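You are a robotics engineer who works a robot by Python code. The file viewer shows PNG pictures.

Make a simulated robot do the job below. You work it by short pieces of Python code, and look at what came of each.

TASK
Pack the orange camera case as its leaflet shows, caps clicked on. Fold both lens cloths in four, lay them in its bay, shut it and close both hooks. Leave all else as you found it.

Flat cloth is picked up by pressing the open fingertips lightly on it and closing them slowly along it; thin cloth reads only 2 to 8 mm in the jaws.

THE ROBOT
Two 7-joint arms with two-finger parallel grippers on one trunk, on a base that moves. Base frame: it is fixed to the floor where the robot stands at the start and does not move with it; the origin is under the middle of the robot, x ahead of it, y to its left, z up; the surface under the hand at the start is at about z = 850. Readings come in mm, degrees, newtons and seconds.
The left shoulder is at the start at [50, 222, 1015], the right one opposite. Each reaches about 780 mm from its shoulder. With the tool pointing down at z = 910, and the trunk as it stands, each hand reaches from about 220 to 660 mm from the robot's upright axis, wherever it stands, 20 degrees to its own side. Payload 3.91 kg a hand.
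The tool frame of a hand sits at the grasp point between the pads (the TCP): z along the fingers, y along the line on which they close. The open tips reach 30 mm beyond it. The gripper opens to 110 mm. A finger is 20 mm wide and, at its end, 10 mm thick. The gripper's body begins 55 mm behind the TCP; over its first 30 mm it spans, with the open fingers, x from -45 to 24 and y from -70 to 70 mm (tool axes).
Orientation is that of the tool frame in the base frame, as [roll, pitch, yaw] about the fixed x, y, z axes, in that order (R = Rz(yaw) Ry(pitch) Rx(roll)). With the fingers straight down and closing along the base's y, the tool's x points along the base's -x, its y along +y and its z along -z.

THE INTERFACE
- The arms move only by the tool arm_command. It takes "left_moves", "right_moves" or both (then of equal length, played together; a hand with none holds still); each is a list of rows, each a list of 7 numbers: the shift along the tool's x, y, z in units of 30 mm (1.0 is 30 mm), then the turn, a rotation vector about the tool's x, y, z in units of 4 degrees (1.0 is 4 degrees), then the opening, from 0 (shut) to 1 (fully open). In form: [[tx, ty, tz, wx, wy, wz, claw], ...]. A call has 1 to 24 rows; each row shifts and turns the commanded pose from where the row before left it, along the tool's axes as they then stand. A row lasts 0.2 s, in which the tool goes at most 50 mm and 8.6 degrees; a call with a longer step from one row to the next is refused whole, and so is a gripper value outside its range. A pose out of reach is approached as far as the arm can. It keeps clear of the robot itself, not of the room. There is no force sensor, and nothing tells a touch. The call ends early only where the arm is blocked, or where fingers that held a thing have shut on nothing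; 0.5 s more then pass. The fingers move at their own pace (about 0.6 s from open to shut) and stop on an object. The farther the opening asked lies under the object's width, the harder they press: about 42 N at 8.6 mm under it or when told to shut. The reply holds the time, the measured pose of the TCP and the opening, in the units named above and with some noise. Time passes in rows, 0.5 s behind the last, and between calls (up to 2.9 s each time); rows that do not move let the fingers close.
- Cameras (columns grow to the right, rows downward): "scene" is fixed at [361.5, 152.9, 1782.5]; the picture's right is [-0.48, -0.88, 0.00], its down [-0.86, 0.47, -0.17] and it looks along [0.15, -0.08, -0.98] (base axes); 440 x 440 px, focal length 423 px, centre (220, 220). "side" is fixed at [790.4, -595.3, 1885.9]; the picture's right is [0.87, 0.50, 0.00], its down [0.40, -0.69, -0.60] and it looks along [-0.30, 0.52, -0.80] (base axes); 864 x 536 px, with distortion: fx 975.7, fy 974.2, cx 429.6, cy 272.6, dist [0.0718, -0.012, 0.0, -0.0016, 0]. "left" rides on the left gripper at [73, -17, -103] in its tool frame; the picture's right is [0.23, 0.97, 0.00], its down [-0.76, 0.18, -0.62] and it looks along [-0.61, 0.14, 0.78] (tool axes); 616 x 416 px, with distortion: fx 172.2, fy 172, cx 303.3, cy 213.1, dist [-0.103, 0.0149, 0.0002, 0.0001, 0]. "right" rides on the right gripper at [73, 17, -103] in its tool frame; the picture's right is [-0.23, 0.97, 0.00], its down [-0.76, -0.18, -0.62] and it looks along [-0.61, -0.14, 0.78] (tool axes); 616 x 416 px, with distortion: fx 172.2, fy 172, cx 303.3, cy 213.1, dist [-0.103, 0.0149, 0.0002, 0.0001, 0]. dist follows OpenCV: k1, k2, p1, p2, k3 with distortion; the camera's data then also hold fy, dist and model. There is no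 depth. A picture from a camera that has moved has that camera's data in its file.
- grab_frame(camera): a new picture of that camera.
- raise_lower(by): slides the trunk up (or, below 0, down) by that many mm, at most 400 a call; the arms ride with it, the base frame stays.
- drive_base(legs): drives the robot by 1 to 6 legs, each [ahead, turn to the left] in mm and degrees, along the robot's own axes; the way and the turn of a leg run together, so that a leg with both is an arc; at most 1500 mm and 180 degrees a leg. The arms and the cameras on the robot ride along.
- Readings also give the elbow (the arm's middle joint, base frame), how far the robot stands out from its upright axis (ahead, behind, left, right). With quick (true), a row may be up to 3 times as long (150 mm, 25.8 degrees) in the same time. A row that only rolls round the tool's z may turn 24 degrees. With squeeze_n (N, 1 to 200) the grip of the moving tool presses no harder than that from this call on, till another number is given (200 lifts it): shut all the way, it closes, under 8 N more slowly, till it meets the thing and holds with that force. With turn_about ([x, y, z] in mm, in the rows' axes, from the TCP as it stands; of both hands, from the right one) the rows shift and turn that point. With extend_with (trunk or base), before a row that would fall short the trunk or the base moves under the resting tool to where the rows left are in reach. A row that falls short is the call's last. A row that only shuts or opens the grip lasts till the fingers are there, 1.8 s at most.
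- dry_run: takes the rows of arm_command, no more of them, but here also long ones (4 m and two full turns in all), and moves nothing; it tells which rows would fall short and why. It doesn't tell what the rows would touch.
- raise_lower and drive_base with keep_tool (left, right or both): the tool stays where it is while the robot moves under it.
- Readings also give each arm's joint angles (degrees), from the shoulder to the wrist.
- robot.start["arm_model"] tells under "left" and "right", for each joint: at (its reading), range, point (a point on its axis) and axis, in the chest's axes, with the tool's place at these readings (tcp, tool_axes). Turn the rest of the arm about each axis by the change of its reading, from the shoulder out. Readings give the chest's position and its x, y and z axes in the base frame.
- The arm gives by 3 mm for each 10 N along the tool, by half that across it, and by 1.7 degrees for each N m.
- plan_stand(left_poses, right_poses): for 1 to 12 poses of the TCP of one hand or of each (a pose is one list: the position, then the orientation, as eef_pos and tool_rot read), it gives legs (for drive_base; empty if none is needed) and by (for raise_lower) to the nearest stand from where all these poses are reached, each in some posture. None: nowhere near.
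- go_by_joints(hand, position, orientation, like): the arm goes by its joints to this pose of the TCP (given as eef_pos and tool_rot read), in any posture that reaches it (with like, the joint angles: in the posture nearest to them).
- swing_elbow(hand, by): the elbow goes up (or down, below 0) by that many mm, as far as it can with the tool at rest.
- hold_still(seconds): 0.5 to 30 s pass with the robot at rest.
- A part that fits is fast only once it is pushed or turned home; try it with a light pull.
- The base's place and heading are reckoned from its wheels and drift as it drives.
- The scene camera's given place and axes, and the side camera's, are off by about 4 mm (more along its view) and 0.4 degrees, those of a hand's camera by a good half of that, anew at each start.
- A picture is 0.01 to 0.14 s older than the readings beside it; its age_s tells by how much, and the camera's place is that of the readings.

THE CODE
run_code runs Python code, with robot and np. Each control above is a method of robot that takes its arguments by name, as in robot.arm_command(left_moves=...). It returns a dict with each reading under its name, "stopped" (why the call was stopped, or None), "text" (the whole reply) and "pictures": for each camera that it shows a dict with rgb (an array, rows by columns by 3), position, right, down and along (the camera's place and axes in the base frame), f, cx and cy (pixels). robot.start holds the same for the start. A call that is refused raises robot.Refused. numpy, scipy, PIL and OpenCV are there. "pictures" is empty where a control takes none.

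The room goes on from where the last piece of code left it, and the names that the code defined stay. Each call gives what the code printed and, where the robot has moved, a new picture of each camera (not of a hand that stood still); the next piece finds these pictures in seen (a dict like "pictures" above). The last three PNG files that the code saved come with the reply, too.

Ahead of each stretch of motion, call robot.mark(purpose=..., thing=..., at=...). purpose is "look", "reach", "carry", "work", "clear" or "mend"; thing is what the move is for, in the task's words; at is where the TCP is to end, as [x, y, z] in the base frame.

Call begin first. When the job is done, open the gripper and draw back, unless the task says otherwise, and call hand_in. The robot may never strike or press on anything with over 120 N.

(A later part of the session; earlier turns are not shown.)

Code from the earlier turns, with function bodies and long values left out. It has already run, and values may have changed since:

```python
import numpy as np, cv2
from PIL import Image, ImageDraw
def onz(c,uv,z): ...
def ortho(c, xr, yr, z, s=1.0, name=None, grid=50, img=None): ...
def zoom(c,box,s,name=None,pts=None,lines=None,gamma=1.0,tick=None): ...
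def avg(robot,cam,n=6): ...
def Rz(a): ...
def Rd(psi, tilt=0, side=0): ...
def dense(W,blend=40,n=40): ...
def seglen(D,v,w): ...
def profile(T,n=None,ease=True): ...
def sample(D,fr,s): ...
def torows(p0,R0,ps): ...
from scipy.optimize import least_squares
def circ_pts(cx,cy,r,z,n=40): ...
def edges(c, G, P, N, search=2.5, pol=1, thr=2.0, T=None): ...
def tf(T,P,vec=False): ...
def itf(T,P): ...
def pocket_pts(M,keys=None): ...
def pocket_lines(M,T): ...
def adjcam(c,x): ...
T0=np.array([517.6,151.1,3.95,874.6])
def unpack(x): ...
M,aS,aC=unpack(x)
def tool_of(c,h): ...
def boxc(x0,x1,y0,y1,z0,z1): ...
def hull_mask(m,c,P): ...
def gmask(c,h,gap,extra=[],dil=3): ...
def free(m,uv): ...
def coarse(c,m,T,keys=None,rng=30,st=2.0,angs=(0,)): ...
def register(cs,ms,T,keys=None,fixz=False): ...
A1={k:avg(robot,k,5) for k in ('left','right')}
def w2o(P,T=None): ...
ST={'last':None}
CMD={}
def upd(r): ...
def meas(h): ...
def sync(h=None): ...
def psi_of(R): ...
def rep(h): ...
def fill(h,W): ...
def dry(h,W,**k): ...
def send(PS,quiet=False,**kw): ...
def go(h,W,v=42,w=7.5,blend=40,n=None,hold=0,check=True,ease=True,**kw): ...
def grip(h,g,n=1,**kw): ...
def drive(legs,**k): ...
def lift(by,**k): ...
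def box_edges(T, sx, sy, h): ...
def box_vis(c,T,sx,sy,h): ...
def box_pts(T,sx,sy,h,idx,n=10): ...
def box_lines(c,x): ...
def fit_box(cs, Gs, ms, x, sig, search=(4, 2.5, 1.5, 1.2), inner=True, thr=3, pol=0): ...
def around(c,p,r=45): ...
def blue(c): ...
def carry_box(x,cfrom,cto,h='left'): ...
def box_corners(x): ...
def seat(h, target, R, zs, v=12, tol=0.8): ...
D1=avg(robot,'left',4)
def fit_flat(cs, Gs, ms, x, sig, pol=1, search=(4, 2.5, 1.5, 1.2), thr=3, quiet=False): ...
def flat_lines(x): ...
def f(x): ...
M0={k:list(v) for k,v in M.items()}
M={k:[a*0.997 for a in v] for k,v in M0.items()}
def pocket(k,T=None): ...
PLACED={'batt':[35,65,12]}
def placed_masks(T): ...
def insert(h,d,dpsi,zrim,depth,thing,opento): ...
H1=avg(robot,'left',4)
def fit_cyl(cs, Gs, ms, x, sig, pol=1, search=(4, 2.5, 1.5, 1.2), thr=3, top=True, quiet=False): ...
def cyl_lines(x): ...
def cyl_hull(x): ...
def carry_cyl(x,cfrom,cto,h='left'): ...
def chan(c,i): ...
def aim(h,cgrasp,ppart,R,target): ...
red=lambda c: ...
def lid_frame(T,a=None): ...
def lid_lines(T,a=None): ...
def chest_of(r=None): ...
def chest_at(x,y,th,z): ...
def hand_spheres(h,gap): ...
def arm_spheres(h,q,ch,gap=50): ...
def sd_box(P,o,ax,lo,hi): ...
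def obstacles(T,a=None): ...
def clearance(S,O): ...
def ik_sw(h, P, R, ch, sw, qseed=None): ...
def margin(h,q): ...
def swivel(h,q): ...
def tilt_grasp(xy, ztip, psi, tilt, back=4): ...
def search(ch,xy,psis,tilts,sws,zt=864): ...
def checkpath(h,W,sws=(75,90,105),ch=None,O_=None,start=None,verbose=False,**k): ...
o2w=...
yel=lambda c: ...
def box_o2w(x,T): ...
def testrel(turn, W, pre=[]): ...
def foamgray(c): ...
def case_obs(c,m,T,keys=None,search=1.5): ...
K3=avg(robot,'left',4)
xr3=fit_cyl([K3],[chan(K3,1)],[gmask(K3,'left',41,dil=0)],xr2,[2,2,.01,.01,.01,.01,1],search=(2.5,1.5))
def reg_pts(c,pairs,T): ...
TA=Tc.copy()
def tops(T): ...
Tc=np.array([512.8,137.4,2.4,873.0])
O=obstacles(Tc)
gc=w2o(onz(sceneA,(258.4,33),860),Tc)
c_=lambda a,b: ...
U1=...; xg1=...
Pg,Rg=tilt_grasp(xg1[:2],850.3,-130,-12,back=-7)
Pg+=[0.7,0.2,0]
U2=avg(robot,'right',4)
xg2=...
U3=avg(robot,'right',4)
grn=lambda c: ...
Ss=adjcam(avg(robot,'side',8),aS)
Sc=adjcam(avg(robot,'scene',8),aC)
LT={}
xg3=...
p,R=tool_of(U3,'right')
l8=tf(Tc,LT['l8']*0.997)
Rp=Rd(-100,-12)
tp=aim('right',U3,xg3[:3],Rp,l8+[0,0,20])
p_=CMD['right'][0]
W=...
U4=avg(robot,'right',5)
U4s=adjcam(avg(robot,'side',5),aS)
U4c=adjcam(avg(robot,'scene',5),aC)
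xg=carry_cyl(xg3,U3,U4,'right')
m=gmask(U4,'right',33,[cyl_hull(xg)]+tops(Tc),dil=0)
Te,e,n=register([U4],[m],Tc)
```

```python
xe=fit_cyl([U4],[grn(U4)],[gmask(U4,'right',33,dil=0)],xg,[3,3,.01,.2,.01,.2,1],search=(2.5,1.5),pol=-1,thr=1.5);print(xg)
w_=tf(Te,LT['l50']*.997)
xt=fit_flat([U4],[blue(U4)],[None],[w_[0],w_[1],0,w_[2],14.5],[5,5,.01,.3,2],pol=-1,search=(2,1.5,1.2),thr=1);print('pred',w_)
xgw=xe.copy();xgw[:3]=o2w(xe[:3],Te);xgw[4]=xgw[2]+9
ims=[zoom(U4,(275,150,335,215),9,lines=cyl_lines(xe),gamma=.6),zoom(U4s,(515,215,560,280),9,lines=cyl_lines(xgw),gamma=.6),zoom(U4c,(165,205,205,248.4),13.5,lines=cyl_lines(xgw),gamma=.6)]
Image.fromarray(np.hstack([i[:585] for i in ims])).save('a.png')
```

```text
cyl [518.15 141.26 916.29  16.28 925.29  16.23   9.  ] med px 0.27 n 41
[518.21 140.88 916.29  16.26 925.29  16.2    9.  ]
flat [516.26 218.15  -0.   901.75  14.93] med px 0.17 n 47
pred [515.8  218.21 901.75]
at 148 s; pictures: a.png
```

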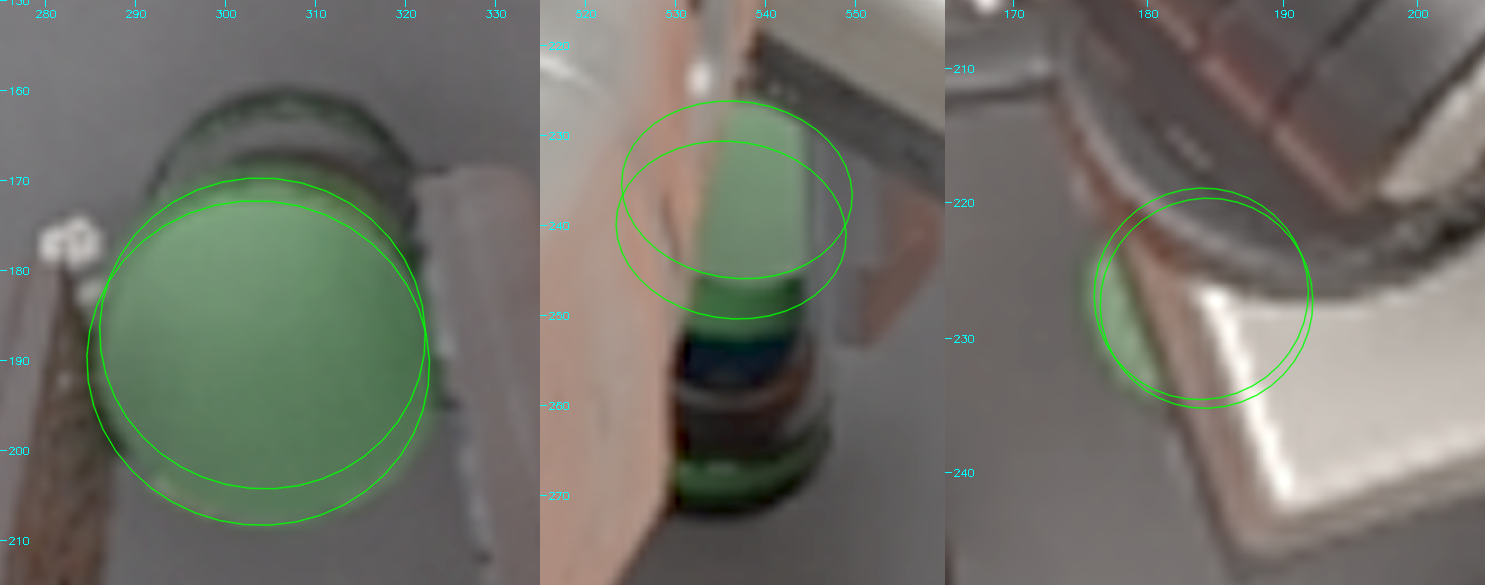

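```python
c=CMD['right'][0]+[0.9,-0.7,0];z0=tool_of(U4,'right')[0][2]-20.1;print('touch z',z0)
go('right',[([c[0],c[1],z0+3],None),([c[0],c[1],z0-3.5],None)],v=8,blend=1,check=False)
robot.mark(purpose='work',thing='green cap',at=[float(c[0]),float(c[1]),float(z0-8)])
if meas('right')[0][2]-CMD['right'][0][2]<1.5:
    go('right',[([c[0],c[1],z0-11],None)],v=4,check=False)
U5=avg(robot,'right',3);U5s=adjcam(avg(robot,'side',4),aS)
ims=[zoom(U5,(275,150,335,215),9,gamma=.6),zoom(U5s,(515,225,560,290),9,gamma=.6)]
Image.fromarray(np.hstack([i[:585] for i in ims])).save('a.png')
```

```text
touch z 928.5325429106925
right t 149.6 pos [518.5 136.6 924.3] d [-0.19 -0.74 -0.73] dang 0.10 psi -99.9 gap 32.7 q [ 110   41 -113  120  -86   64   26] elbow [ 559. -177. 1185.] chest z 1109.2 
right t 150.5 pos [518.3 136.7 922.9] d [-0.39 -0.64  5.37] dang 0.16 psi -99.9 gap 32.7 q [ 110   41 -113  120  -87   63   26] elbow [ 559. -177. 1184.] chest z 1109.4
at 151 s; pictures: scene, right, side, a.png
```

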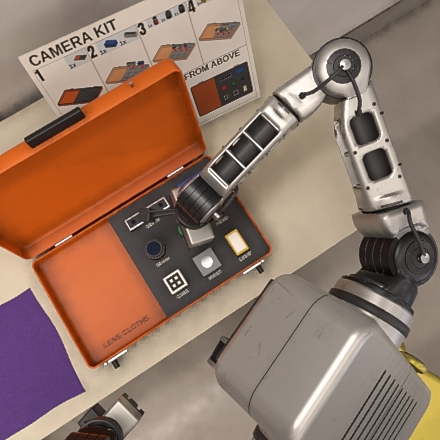

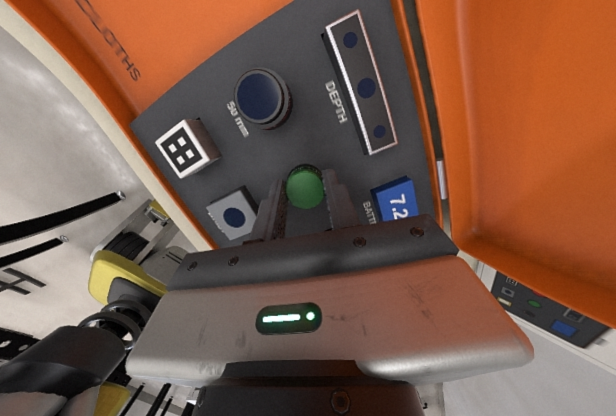

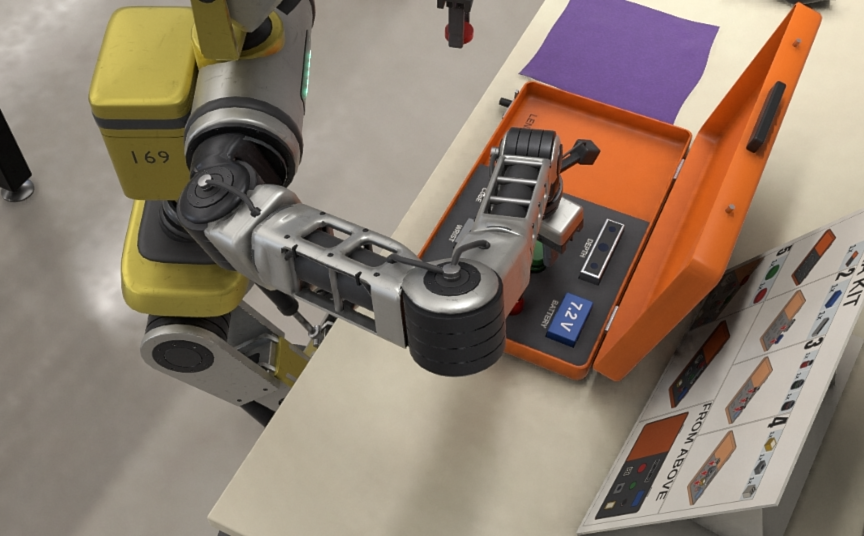

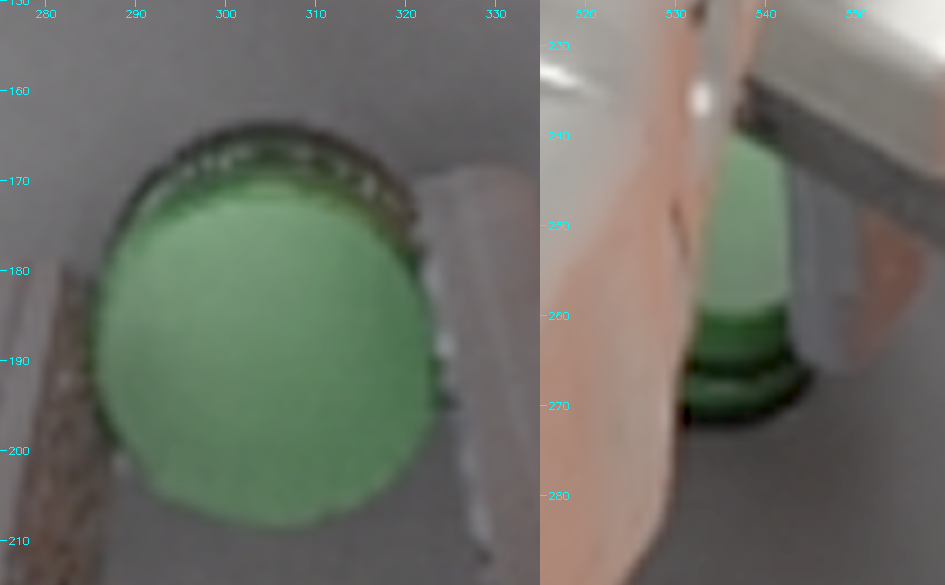

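```python
go('right',[([c[0],c[1],z0-17.5],None)],v=3.5,check=False,hold=1)
U6=avg(robot,'right',3);U6s=adjcam(avg(robot,'side',4),aS)
ims=[zoom(U6,(275,150,335,215),9,gamma=.6),zoom(U6s,(515,225,560,290),9,gamma=.6)]
Image.fromarray(np.hstack([i[:585] for i in ims])).save('a.png')
```

```text
right t 151.6 pos [518.1 137.  922.7] d [-0.59 -0.34 11.67] dang 0.57 psi -99.9 gap 32.7 q [ 110   41 -113  120  -88   63   26] elbow [ 559. -177. 1183.] chest z 1109.4
at 152 s; pictures: scene, side, a.png
```

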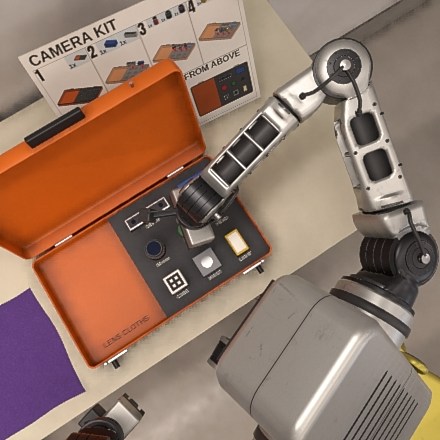

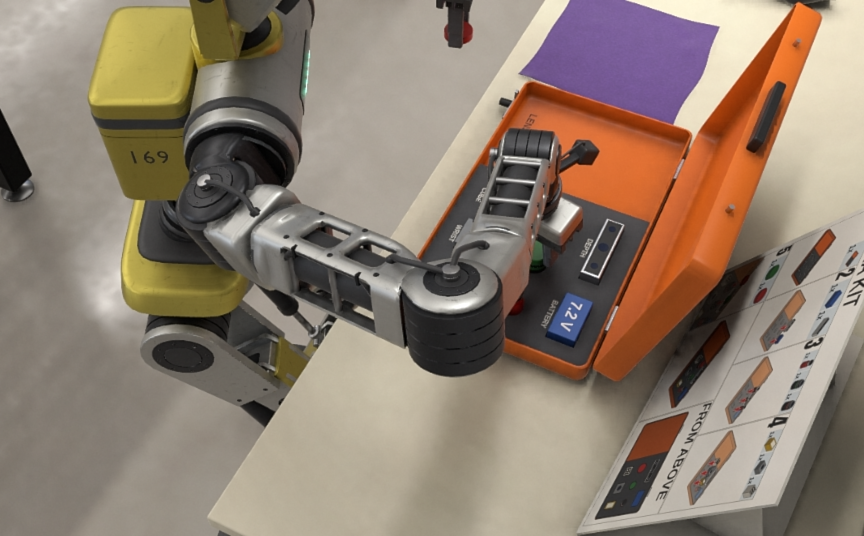

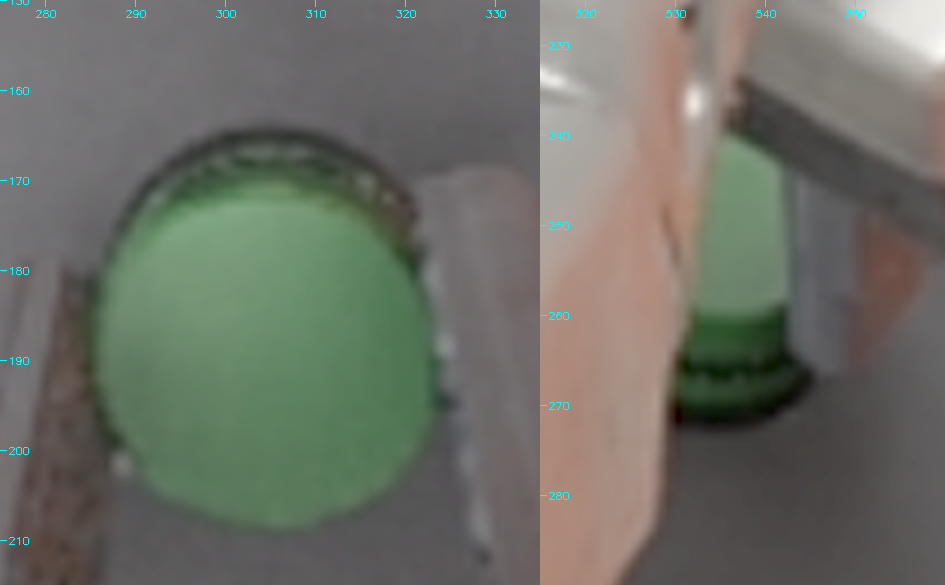

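```python
go('right',[([c[0],c[1],929.3],None)],v=7,check=False)
U7=avg(robot,'right',3);U7s=adjcam(avg(robot,'side',4),aS)
ims=[zoom(U6s,(520,235,555,280),12,gamma=.55),zoom(U7s,(520,235,555,280),12,gamma=.55),zoom(U7,(280,150,330,204),10,gamma=.6)]
Image.fromarray(np.hstack([i[:540] for i in ims])).save('a.png')
```

```text
right t 152.9 pos [518.2 137.2 929. ] d [-0.49 -0.14 -0.3 ] dang 0.16 psi -99.9 gap 32.7 q [ 111   41 -112  120  -86   64   25] elbow [ 558. -178. 1185.] chest z 1109.2
at 153 s; pictures: scene, right, side, a.png
```

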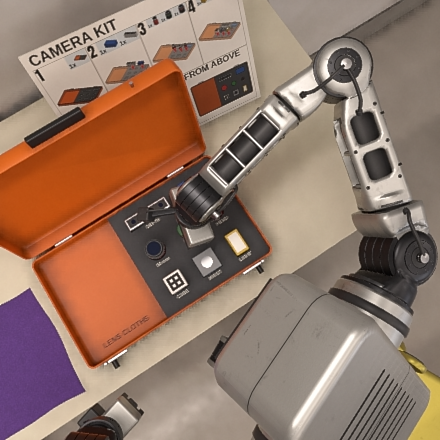

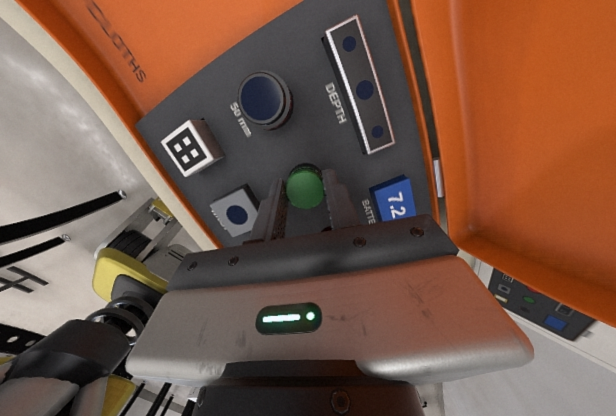

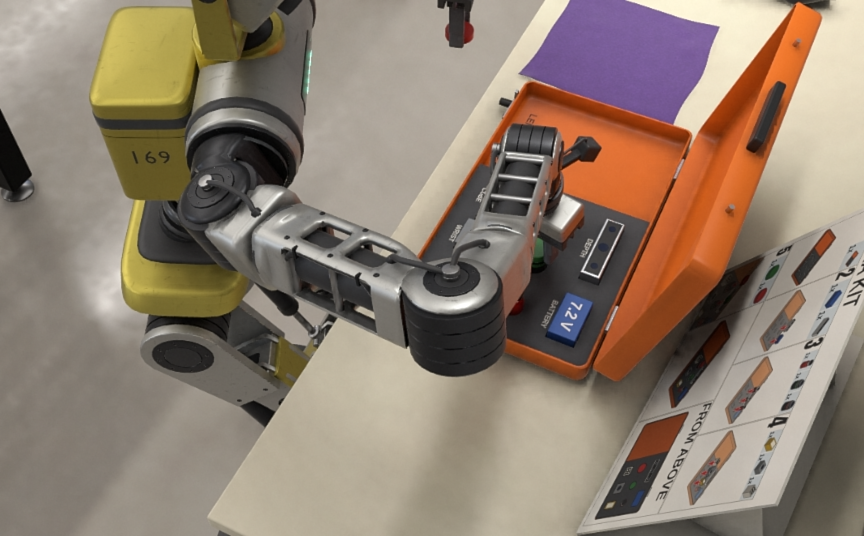

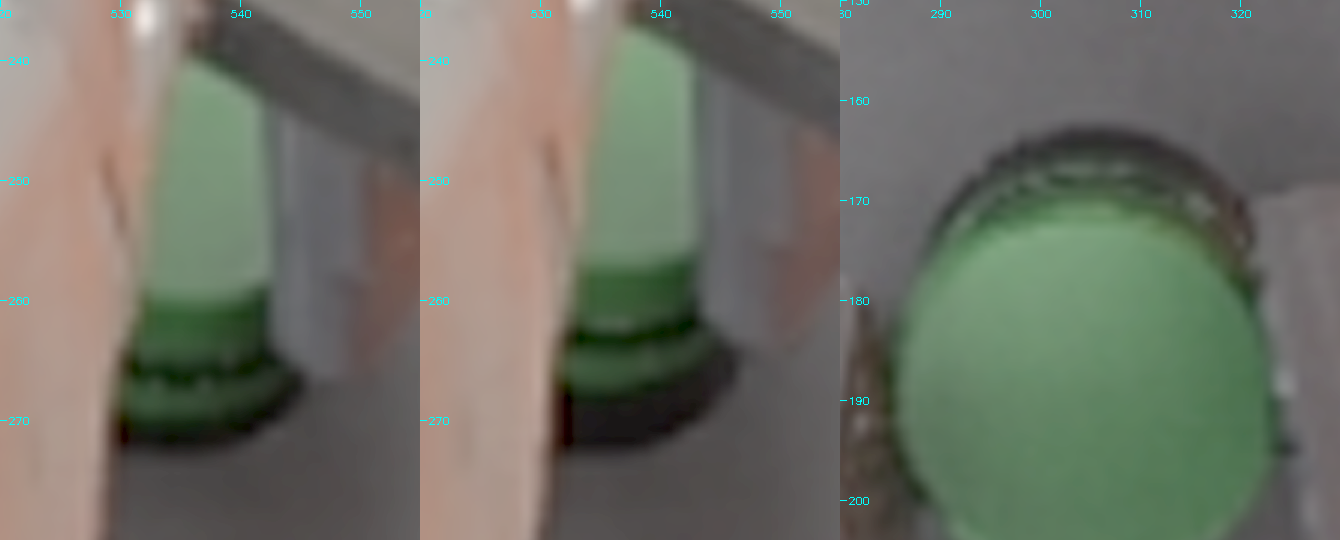

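```python
def go2(WL,WR,v=42,w=7.5,blend=40,n=None,hold=0,check=True,ease=True,**kw):
    Ds={h:dense(fill(h,W),blend) for h,W in (('left',WL),('right',WR))}
    Ss_={h:np.r_[0,np.cumsum(seglen(D,v,w))] for h,D in Ds.items()}
    fr=profile(max(s_[-1] for s_ in Ss_.values()),n,ease)
    PS={h:sample(Ds[h],fr,Ss_[h]) for h in Ds}
    if check:
        idx=np.linspace(0,len(fr)-1,min(24,len(fr))).round().astype(int)
        t=robot.dry_run(**{h+'_moves':torows(CMD[h][0],CMD[h][1],[PS[h][i] for i in idx]) for h in PS})['text']
        if 'short' in t or 'every row' not in t: raise RuntimeError(t)
    return send({h:PS[h]+[PS[h][-1]]*hold for h in PS},**kw)
go('right',[([c[0],c[1],922.3],None)],v=5,check=False)
robot.mark(purpose='clear',thing='green cap',at=[469.,-94.,990.])
grip('right',50)
PLACED['l8']=[33,33,27]
l50=tf(Tc,LT['l50']*0.997);Rp=Rd(-60)
tp=aim('left',K3,xr3[:3],Rp,l50+[0,0,20]);print(tp)
robot.mark(purpose='carry',thing='red cap',at=[float(tp[0]),float(tp[1]),float(tp[2]-26)])
go2([([400,340,990],Rd(-25)),([tp[0],tp[1],985],Rp),(tp,None)],[([c[0],c[1]-4,985],None),([469,-94,995],Rd(-30),70)],blend=35,v=36)
K4=avg(robot,'left',5);K4s=adjcam(avg(robot,'side',5),aS);K4c=adjcam(avg(robot,'scene',5),aC)
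xg=carry_cyl(xr3,K3,K4,'left')
xe=fit_cyl([K4],[red(K4)],[gmask(K4,'left',41,dil=0)],xg,[3,3,.01,.2,.01,.2,1],search=(2.5,1.5),pol=-1,thr=1.5);print(xg)
m=gmask(K4,'left',41,[cyl_hull(xg)]+tops(Tc),dil=0)
Te,e,n=register([K4],[m],Tc);print(Te,e,n,'err',tf(Te,LT['l50']*.997)-xe[:3])
zoom(K4,(150,40,470,260),4,'a.png',lines=cyl_lines(xe)+pocket_lines(M,Te)+flat_lines(np.array([*tf(Te,LT['l50']*.997)[:2],0,Te[3]+29.4,17.3])),gamma=.6)
xgw=xe.copy();xgw[:3]=o2w(xe[:3],Te);xgw[4]=xgw[2]+9.3
zoom(K4s,(520,165,600,245),8,'b.png',lines=cyl_lines(xgw),gamma=.6)
```

```text
right t 153.7 pos [518.4 137.4 923. ] d [-0.29  0.06  0.7 ] dang 0.10 psi -99.9 gap 32.7 q [ 111   41 -114  120  -86   63   26] elbow [ 559. -175. 1187.] chest z 1109.9 
right t 154.3 pos [518.4 137.1 922. ] d [-0.29 -0.24 -0.3 ] dang 0.14 psi -99.9 gap 49.7 q [ 111   41 -114  120  -87   62   26] elbow [ 559. -176. 1186.] chest z 1109.8 
[515.17 218.16 955.51]
Traceback (most recent call last):
  File "code71", line 19, in <module>
    go2([([400,340,990],Rd(-25)),([tp[0],tp[1],985],Rp),(tp,None)],[([c[0],c[1]-4,985],None),([469,-94,995],Rd(-30),70)],blend=35,v=36)
    ~~~^^^^^^^^^^^^^^^^^^^^^^^^^^^^^^^^^^^^^^^^^^^^^^^^^^^^^^^^^^^^^^^^^^^^^^^^^^^^^^^^^^^^^^^^^^^^^^^^^^^^^^^^^^^^^^^^^^^^^^^^^^^^^^^^
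  File "code71", line 10, in go2
    if 'short' in t or 'every row' not in t: raise RuntimeError(t)
                                             ^^^^^^^^^^^^^^^^^^^^^
RuntimeError: right hand would fall short: row 12, 13 (row 12: joint 4 at its end (1 is at the shoulder); short by 10.0 mm and 3.0 degrees; the last pose is in reach with the trunk moved by -50.0 mm; with extend_with the robot looks for a place from which the rows are in reach)
at 154 s; pictures: scene, right, side
```

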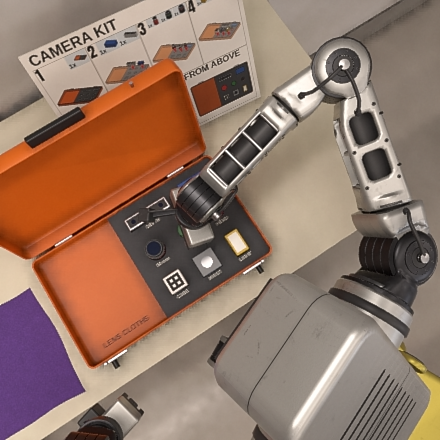

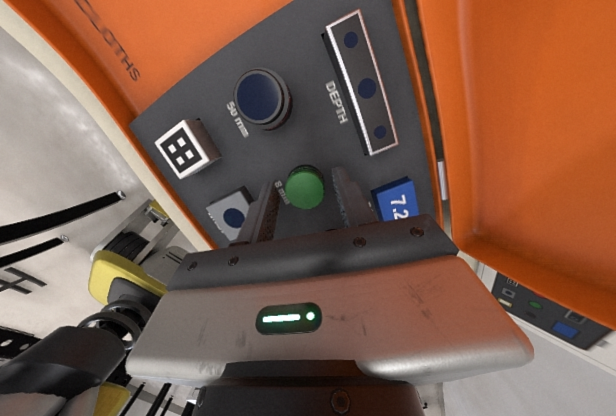

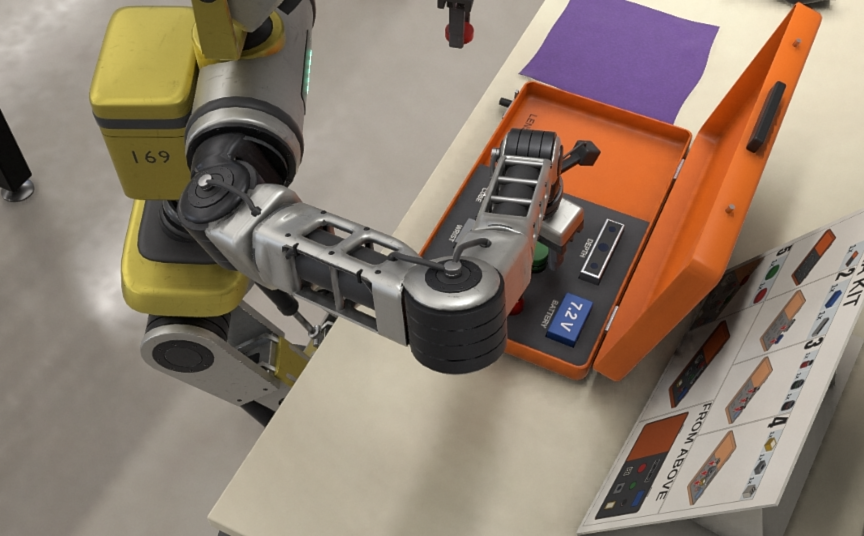

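```python
go2([([400,340,990],Rd(-25)),([tp[0],tp[1],985],Rp),(tp,None)],[([c[0],c[1]-4,985],None),([520,-120,995],Rd(-30),70)],blend=35,v=36)
K4=avg(robot,'left',5);K4s=adjcam(avg(robot,'side',5),aS);K4c=adjcam(avg(robot,'scene',5),aC)
xg=carry_cyl(xr3,K3,K4,'left')
xe=fit_cyl([K4],[red(K4)],[gmask(K4,'left',41,dil=0)],xg,[3,3,.01,.2,.01,.2,1],search=(2.5,1.5),pol=-1,thr=1.5);print(xg)
m=gmask(K4,'left',41,[cyl_hull(xg)]+tops(Tc),dil=0)
Te,e,n=register([K4],[m],Tc);print(Te,e,n,'err',tf(Te,LT['l50']*.997)-xe[:3])
zoom(K4,(150,40,470,260),4,'a.png',lines=cyl_lines(xe)+pocket_lines(M,Te)+flat_lines(np.array([*tf(Te,LT['l50']*.997)[:2],0,Te[3]+29.4,17.3])),gamma=.6)
xgw=xe.copy();xgw[:3]=o2w(xe[:3],Te);xgw[4]=xgw[2]+9.3
zoom(K4s,(520,165,600,245),8,'b.png',lines=cyl_lines(xgw),gamma=.6)
```

```text
left t 157.5 pos [515.  217.8 955.3] d [-0.17 -0.36 -0.21] dang 0.17 psi -59.9 gap 40.5 q [ 90   7 -83  85  89 -97 -10] elbow [ 313.  422. 1111.] chest z 1110.1 
right t 157.5 pos [ 519.4 -120.2  995.4] d [-0.6 -0.2  0.4] dang 0.30 psi -29.8 gap 70.7 q [ 124   92 -105  136  -77  104  -76] elbow [ 427. -383. 1110.] chest z 1110.1 
cyl [514.63 218.21 922.07  20.73 931.36  20.89   9.  ] med px 0.10 n 40
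[514.51 218.1  922.07  20.44 931.36  20.67   9.  ]
[513.21 135.82   2.35 872.42] 0.11678376500331633 105 err [  0.95  -0.99 -20.29]
at 158 s; pictures: scene, right, left, side, a.png, b.png
```

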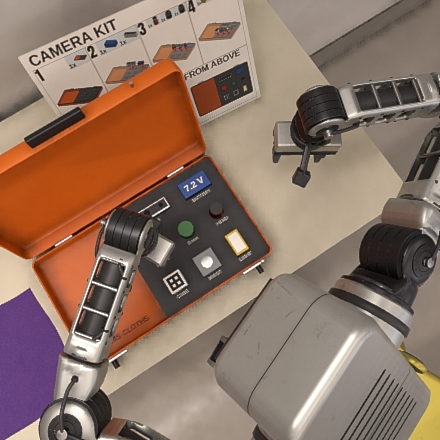

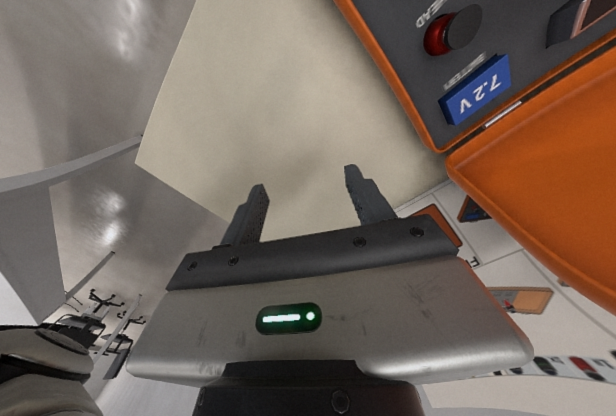

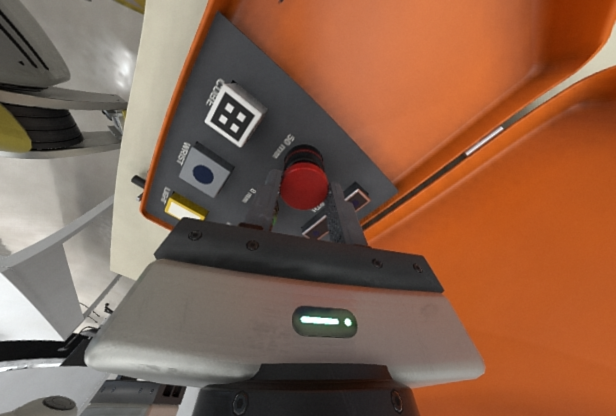

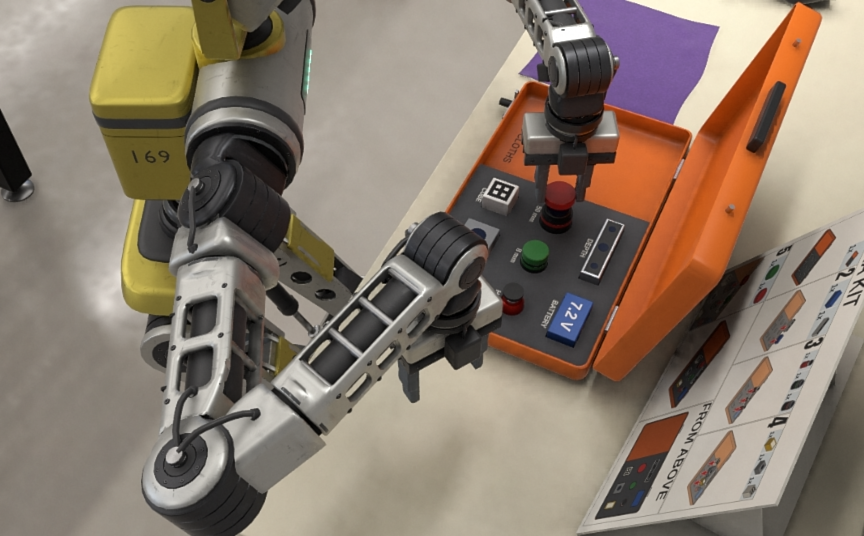

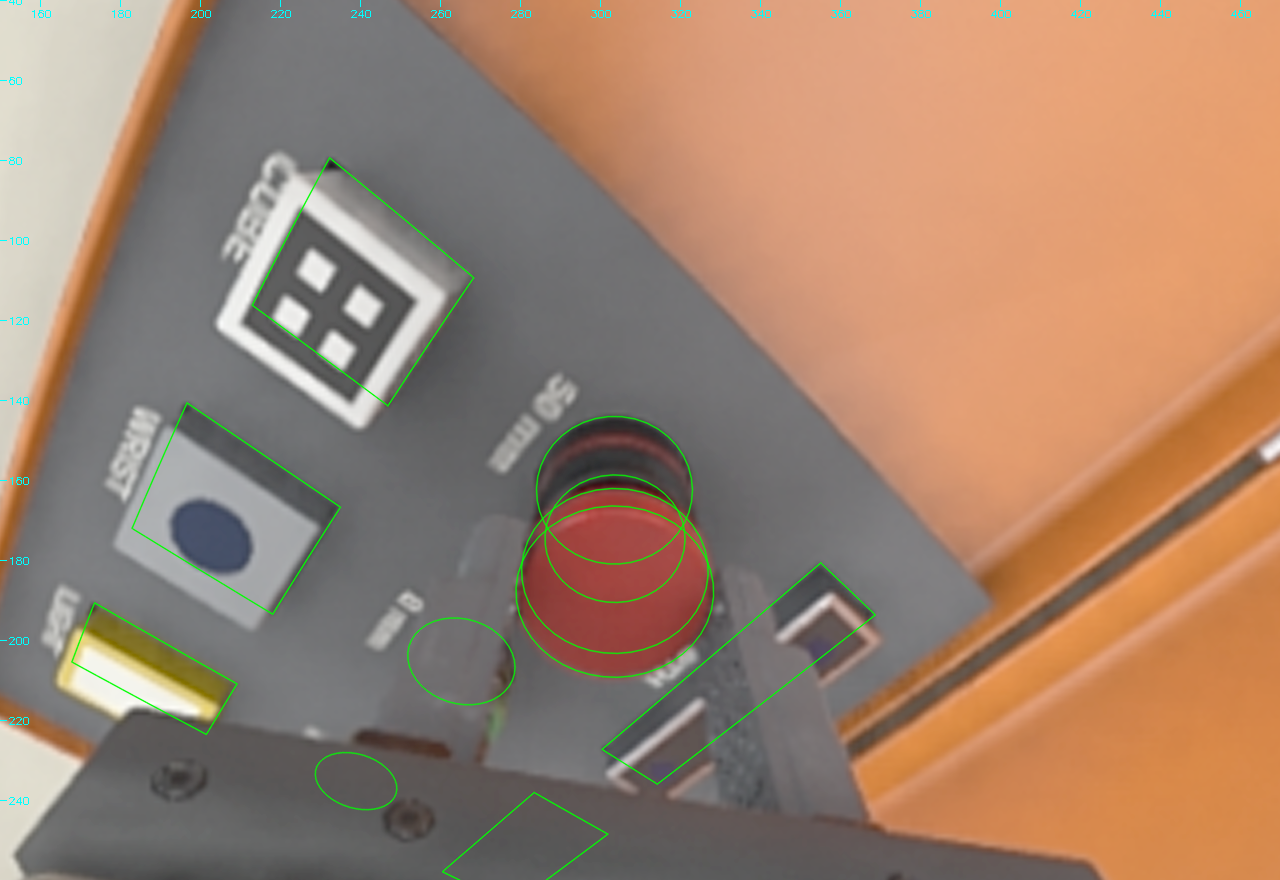

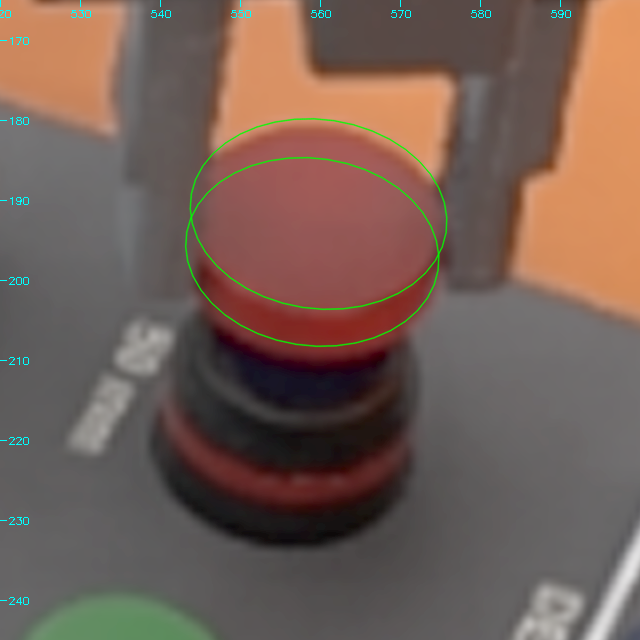

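```python
c=CMD['left'][0]+[0.9,-0.7,0];z0=tool_of(K4,'left')[0][2]-20.2;print('touch z',z0)
go('left',[([c[0],c[1],z0+3],None),([c[0],c[1],z0-3.5],None)],v=8,blend=1,check=False)
if meas('left')[0][2]-CMD['left'][0][2]<1.5:
    robot.mark(purpose='work',thing='red cap',at=[float(c[0]),float(c[1]),float(z0-6)])
    go('left',[([c[0],c[1],z0-17],None)],v=4.5,check=False,hold=1)
    zh=meas('left')[0][2];K5s=avg(robot,'side',4)
    go('left',[([c[0],c[1],zh+6.5],None)],v=7,check=False)
    K6s=avg(robot,'side',4)
    Image.fromarray(np.hstack([zoom(k,(530,185,585,245),10,gamma=.55) for k in (K5s,K6s)])).save('a.png')
```

```text
touch z 935.0242922645714
left t 158.9 pos [516.  217.7 931.2] d [-0.07  0.24 -0.32] dang 0.14 psi -59.9 gap 40.5 q [ 87   7 -85  85  87 -95 -11] elbow [ 313.  422. 1098.] chest z 1110.0 
left t 160.2 pos [515.6 217.5 929.2] d [-0.47  0.04 11.18] dang 0.25 psi -59.9 gap 40.5 q [ 87   7 -85  85  87 -94 -11] elbow [ 313.  422. 1096.] chest z 1110.3 
left t 161.3 pos [515.5 217.7 935. ] d [-0.57  0.24 -0.7 ] dang 0.17 psi -59.9 gap 40.5 q [ 88   7 -84  86  87 -95 -11] elbow [ 313.  422. 1099.] chest z 1109.9
at 161 s; pictures: scene, left, side, a.png
```

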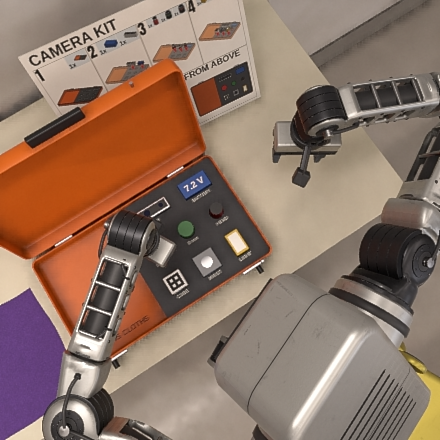

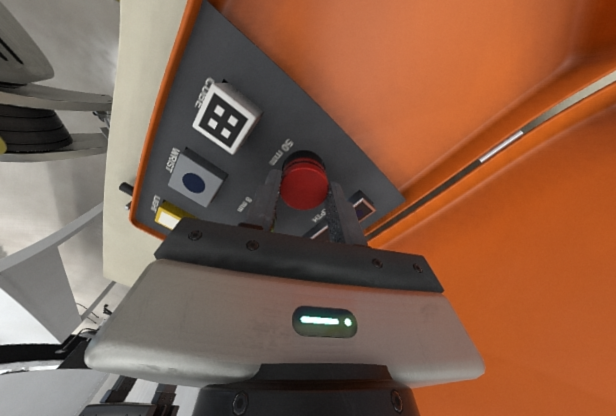

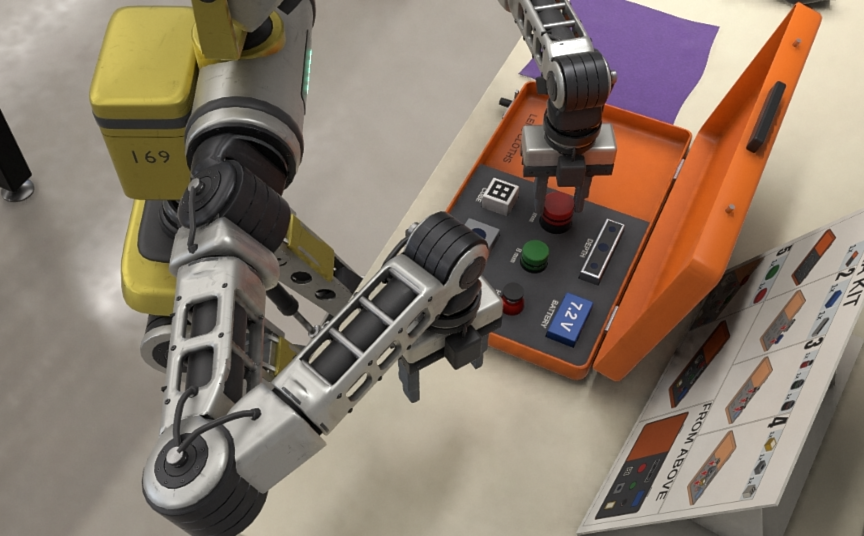

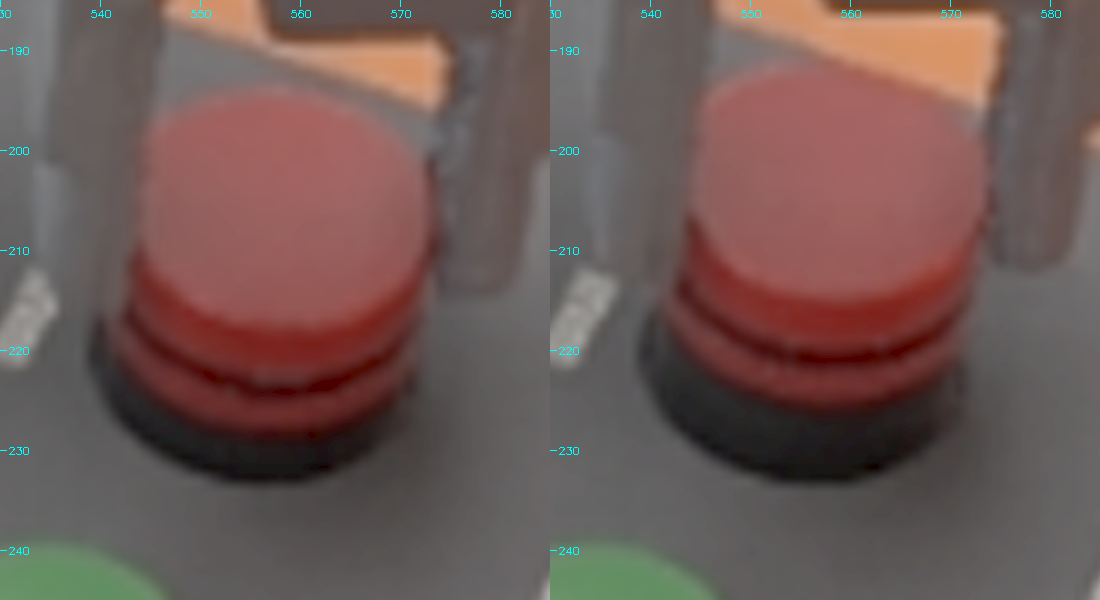

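```python
go('left',[([c[0],c[1],zh-0.5],None)],v=5,check=False)
robot.mark(purpose='clear',thing='red cap',at=[float(c[0]),float(c[1]),1000.])
grip('left',58)
PLACED['l50']=[41,41,33]
def rb(x,y,z):
    bx,by,th=ST['last']['robot x, y, heading'];return np.array([bx,by,0])+Rz(th)@np.array([x,y,z],float)
def hd(): return ST['last']['robot x, y, heading'][2]
WL=[([c[0],c[1],985],None),(rb(405,125,1000),Rd(hd()-90),50)]
WR=[(rb(405,-125,1000),Rd(hd()-90),50)]
go2(WL,WR,blend=30,v=32)
bx,by,th=ST['last']['robot x, y, heading']
goal=tf(Tc,[-463,516,0]);dv=goal[:2]-[bx,by];a1=np.degrees(np.arctan2(dv[1],dv[0]));legs=[[0,a1-th],[float(np.linalg.norm(dv)),0],[0,Tc[2]-a1]];print(legs)
# clearance of the arms along the drive
worst=(1e9,)
poses=[(bx,by,a) for a in np.linspace(th,a1,8)]+[(bx+dv[0]*t,by+dv[1]*t,a1) for t in np.linspace(0,1,12)]+[(goal[0],goal[1],a) for a in np.linspace(a1,Tc[2],8)]
for x_,y_,a in poses:
    for h in ('left','right'):
        cl=clearance(arm_spheres(h,ST['last'][h+'_joint angles'],chest_at(x_,y_,a,1110)),O)
        if cl[0]<worst[0]: worst=cl+(h,x_,y_,a)
print(worst)
if worst[0]>25:
    robot.mark(purpose='reach',thing='purple lens cloth',at=[440.,745.,882.])
    drive([[float(a),float(b_)] for a,b_ in legs])
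```

```text
left t 162.2 pos [516.2 217.7 929.3] d [0.13 0.24 0.6 ] dang 0.17 psi -59.9 gap 40.5 q [ 87   7 -84  85  87 -95 -11] elbow [ 313.  422. 1096.] chest z 1110.1 
left t 162.8 pos [516.3 217.6 928.3] d [ 0.23  0.14 -0.4 ] dang 0.17 psi -59.9 gap 58.6 q [ 87   7 -84  85  86 -95 -11] elbow [ 313.  422. 1095.] chest z 1110.0 
left t 165.4 pos [422.3 353.  999.4] d [-0.38 -0.45 -0.6 ] dang 0.22 psi -61.0 gap 49.4 q [  91   37  -77  107   95 -103  -19] elbow [ 201.  527. 1123.] chest z 1113.7 
right t 165.4 pos [543.2 134.2 999.8] d [ 0.08 -0.17 -0.2 ] dang 0.25 psi -61.1 gap 49.7 q [ 117   35 -108  107  -70   82  -23] elbow [ 551. -152. 1222.] chest z 1113.7 
[[0, np.float64(70.84734877662949)], [593.1473107038358, 0], [0, np.float64(-97.24734877662948)]]
(74.2, 'lid front', 5, 'right', 128.0, 48.8, np.float64(59.163149475698354))
base [46.6, 632.5, 3.8] None
at 176 s; pictures: scene, right, left, side
```

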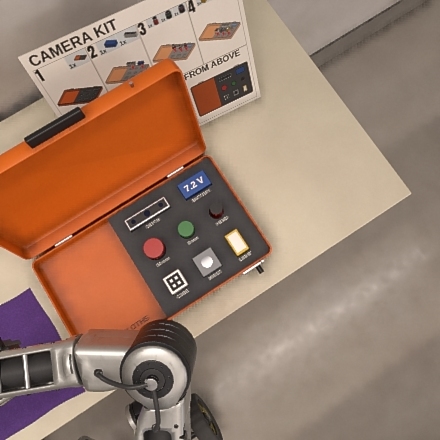

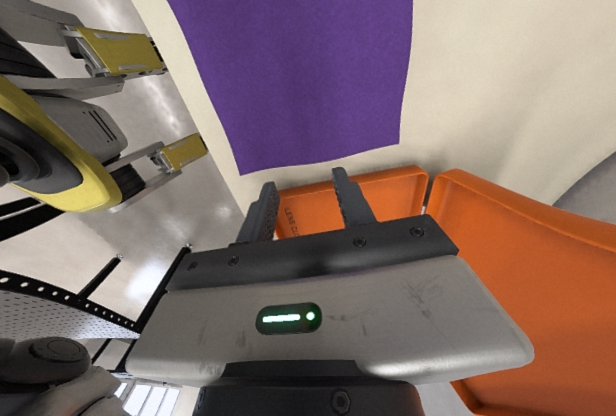

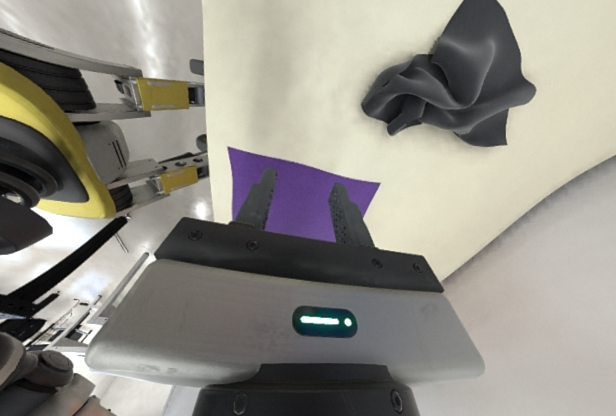

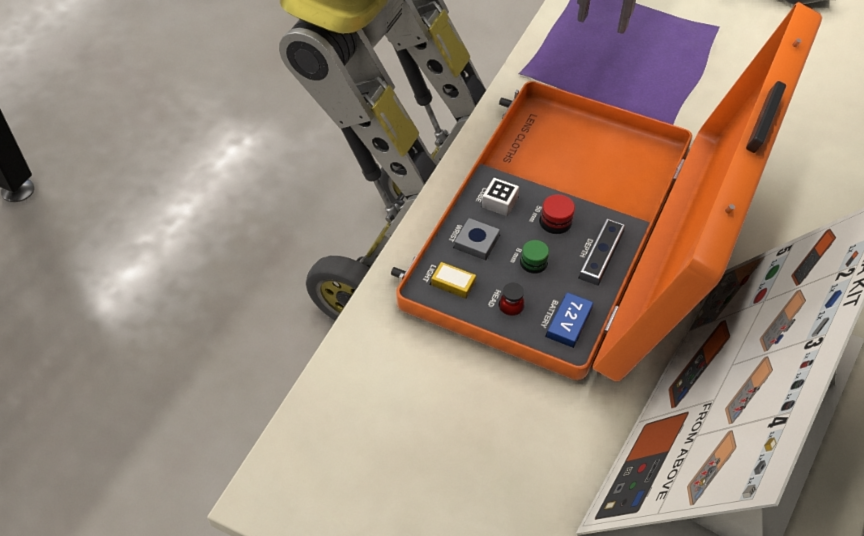

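```python
Z0={k:avg(robot,k,4) for k in ('left','right')}
ZT=849.7
def mosaic(cs,hs,gaps,xr,yr,z,s,name,grid=50):
    out=None
    for c_,h,g in zip(cs,hs,gaps):
        o=ortho(c_,xr,yr,z,s,grid=0)
        m=gmask(c_,h,g,dil=1) if h else np.zeros(c_['rgb'].shape[:2],np.uint8)
        v=ortho(c_,xr,yr,z,s,grid=0,img=((1-m)*255).astype(np.uint8))>200
        if out is None: out=np.zeros_like(o);have=np.zeros(v.shape,bool)
        out[v&~have]=o[v&~have];have|=v
    H,W=out.shape[:2];ov=out.copy()
    for x in np.arange(np.ceil(xr[0]/grid)*grid,xr[1]+1e-6,grid): i=int(round((xr[1]-x)*s));cv2.line(ov,(0,i),(W,i),(0,255,255),1)
    for y in np.arange(np.ceil(yr[0]/grid)*grid,yr[1]+1e-6,grid): j=int(round((yr[1]-y)*s));cv2.line(ov,(j,0),(j,H),(0,255,255),1)
    out=cv2.addWeighted(out,0.75,ov,0.25,0)
    for x in np.arange(np.ceil(xr[0]/grid)*grid,xr[1]+1e-6,grid): cv2.putText(out,'%d'%x,(2,int(round((xr[1]-x)*s))-2),0,0.45,(255,0,255),1)
    for y in np.arange(np.ceil(yr[0]/grid)*grid,yr[1]+1e-6,grid): cv2.putText(out,'%d'%y,(int(round((yr[1]-y)*s))+2,12),0,0.45,(255,0,255),1)
    Image.fromarray(out).save(name)
mosaic([Z0['right'],Z0['left']],['right','left'],[50,50],(250,760),(300,1020),ZT,2,'a.png')
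cn={'NR':onz(Z0['right'],(239.5,175.5),ZT+1),'FR':onz(Z0['right'],(399.5,142.5),ZT+1),'NL':onz(Z0['left'],(228,147),ZT+1),'FL':onz(Z0['left'],(381,183),ZT+1)}
print(cn)
old=np.array([itf(TA,onz(A1['left'],(367,19),ZT+1)),itf(TA,onz(D1,(133.5,40.3),ZT+1)),itf(TA,onz(H1,(313,127.5),ZT+1))]);new=np.array([cn['NR'],cn['FR'],cn['FL']])
sol=least_squares(lambda t:(tf(np.r_[t,873],old)-new)[:,:2].ravel(),Tc[:3]);print(sol.x,sol.fun)
TB=Tc.copy();Tc=np.r_[sol.x,873.];O=obstacles(Tc)
BAY=[[-121,131],[121,131],[121,317],[-121,317],[-121,131]]
zoom(Z0['right'],(220,130,520,260),4,'b.png',lines=[tf(Tc,[[-125,200,11],[-125,321,11],[125,321,11],[125,200,11]])]+lid_lines(Tc))
zoom(Z0['left'],(345,0,555,165),6,'c.png',gamma=.55)
```

```text
{'NR': array([356.2 , 504.34, 850.7 ]), 'FR': array([606.27, 519.06, 850.7 ]), 'NL': array([343.19, 752.49, 850.7 ]), 'FL': array([590.55, 764.2 , 850.7 ])}
[536.38 155.42   2.96] [-1.15 -0.65  0.6  -0.09  0.55  0.74]
at 176 s; pictures: a.png, b.png, c.png
```

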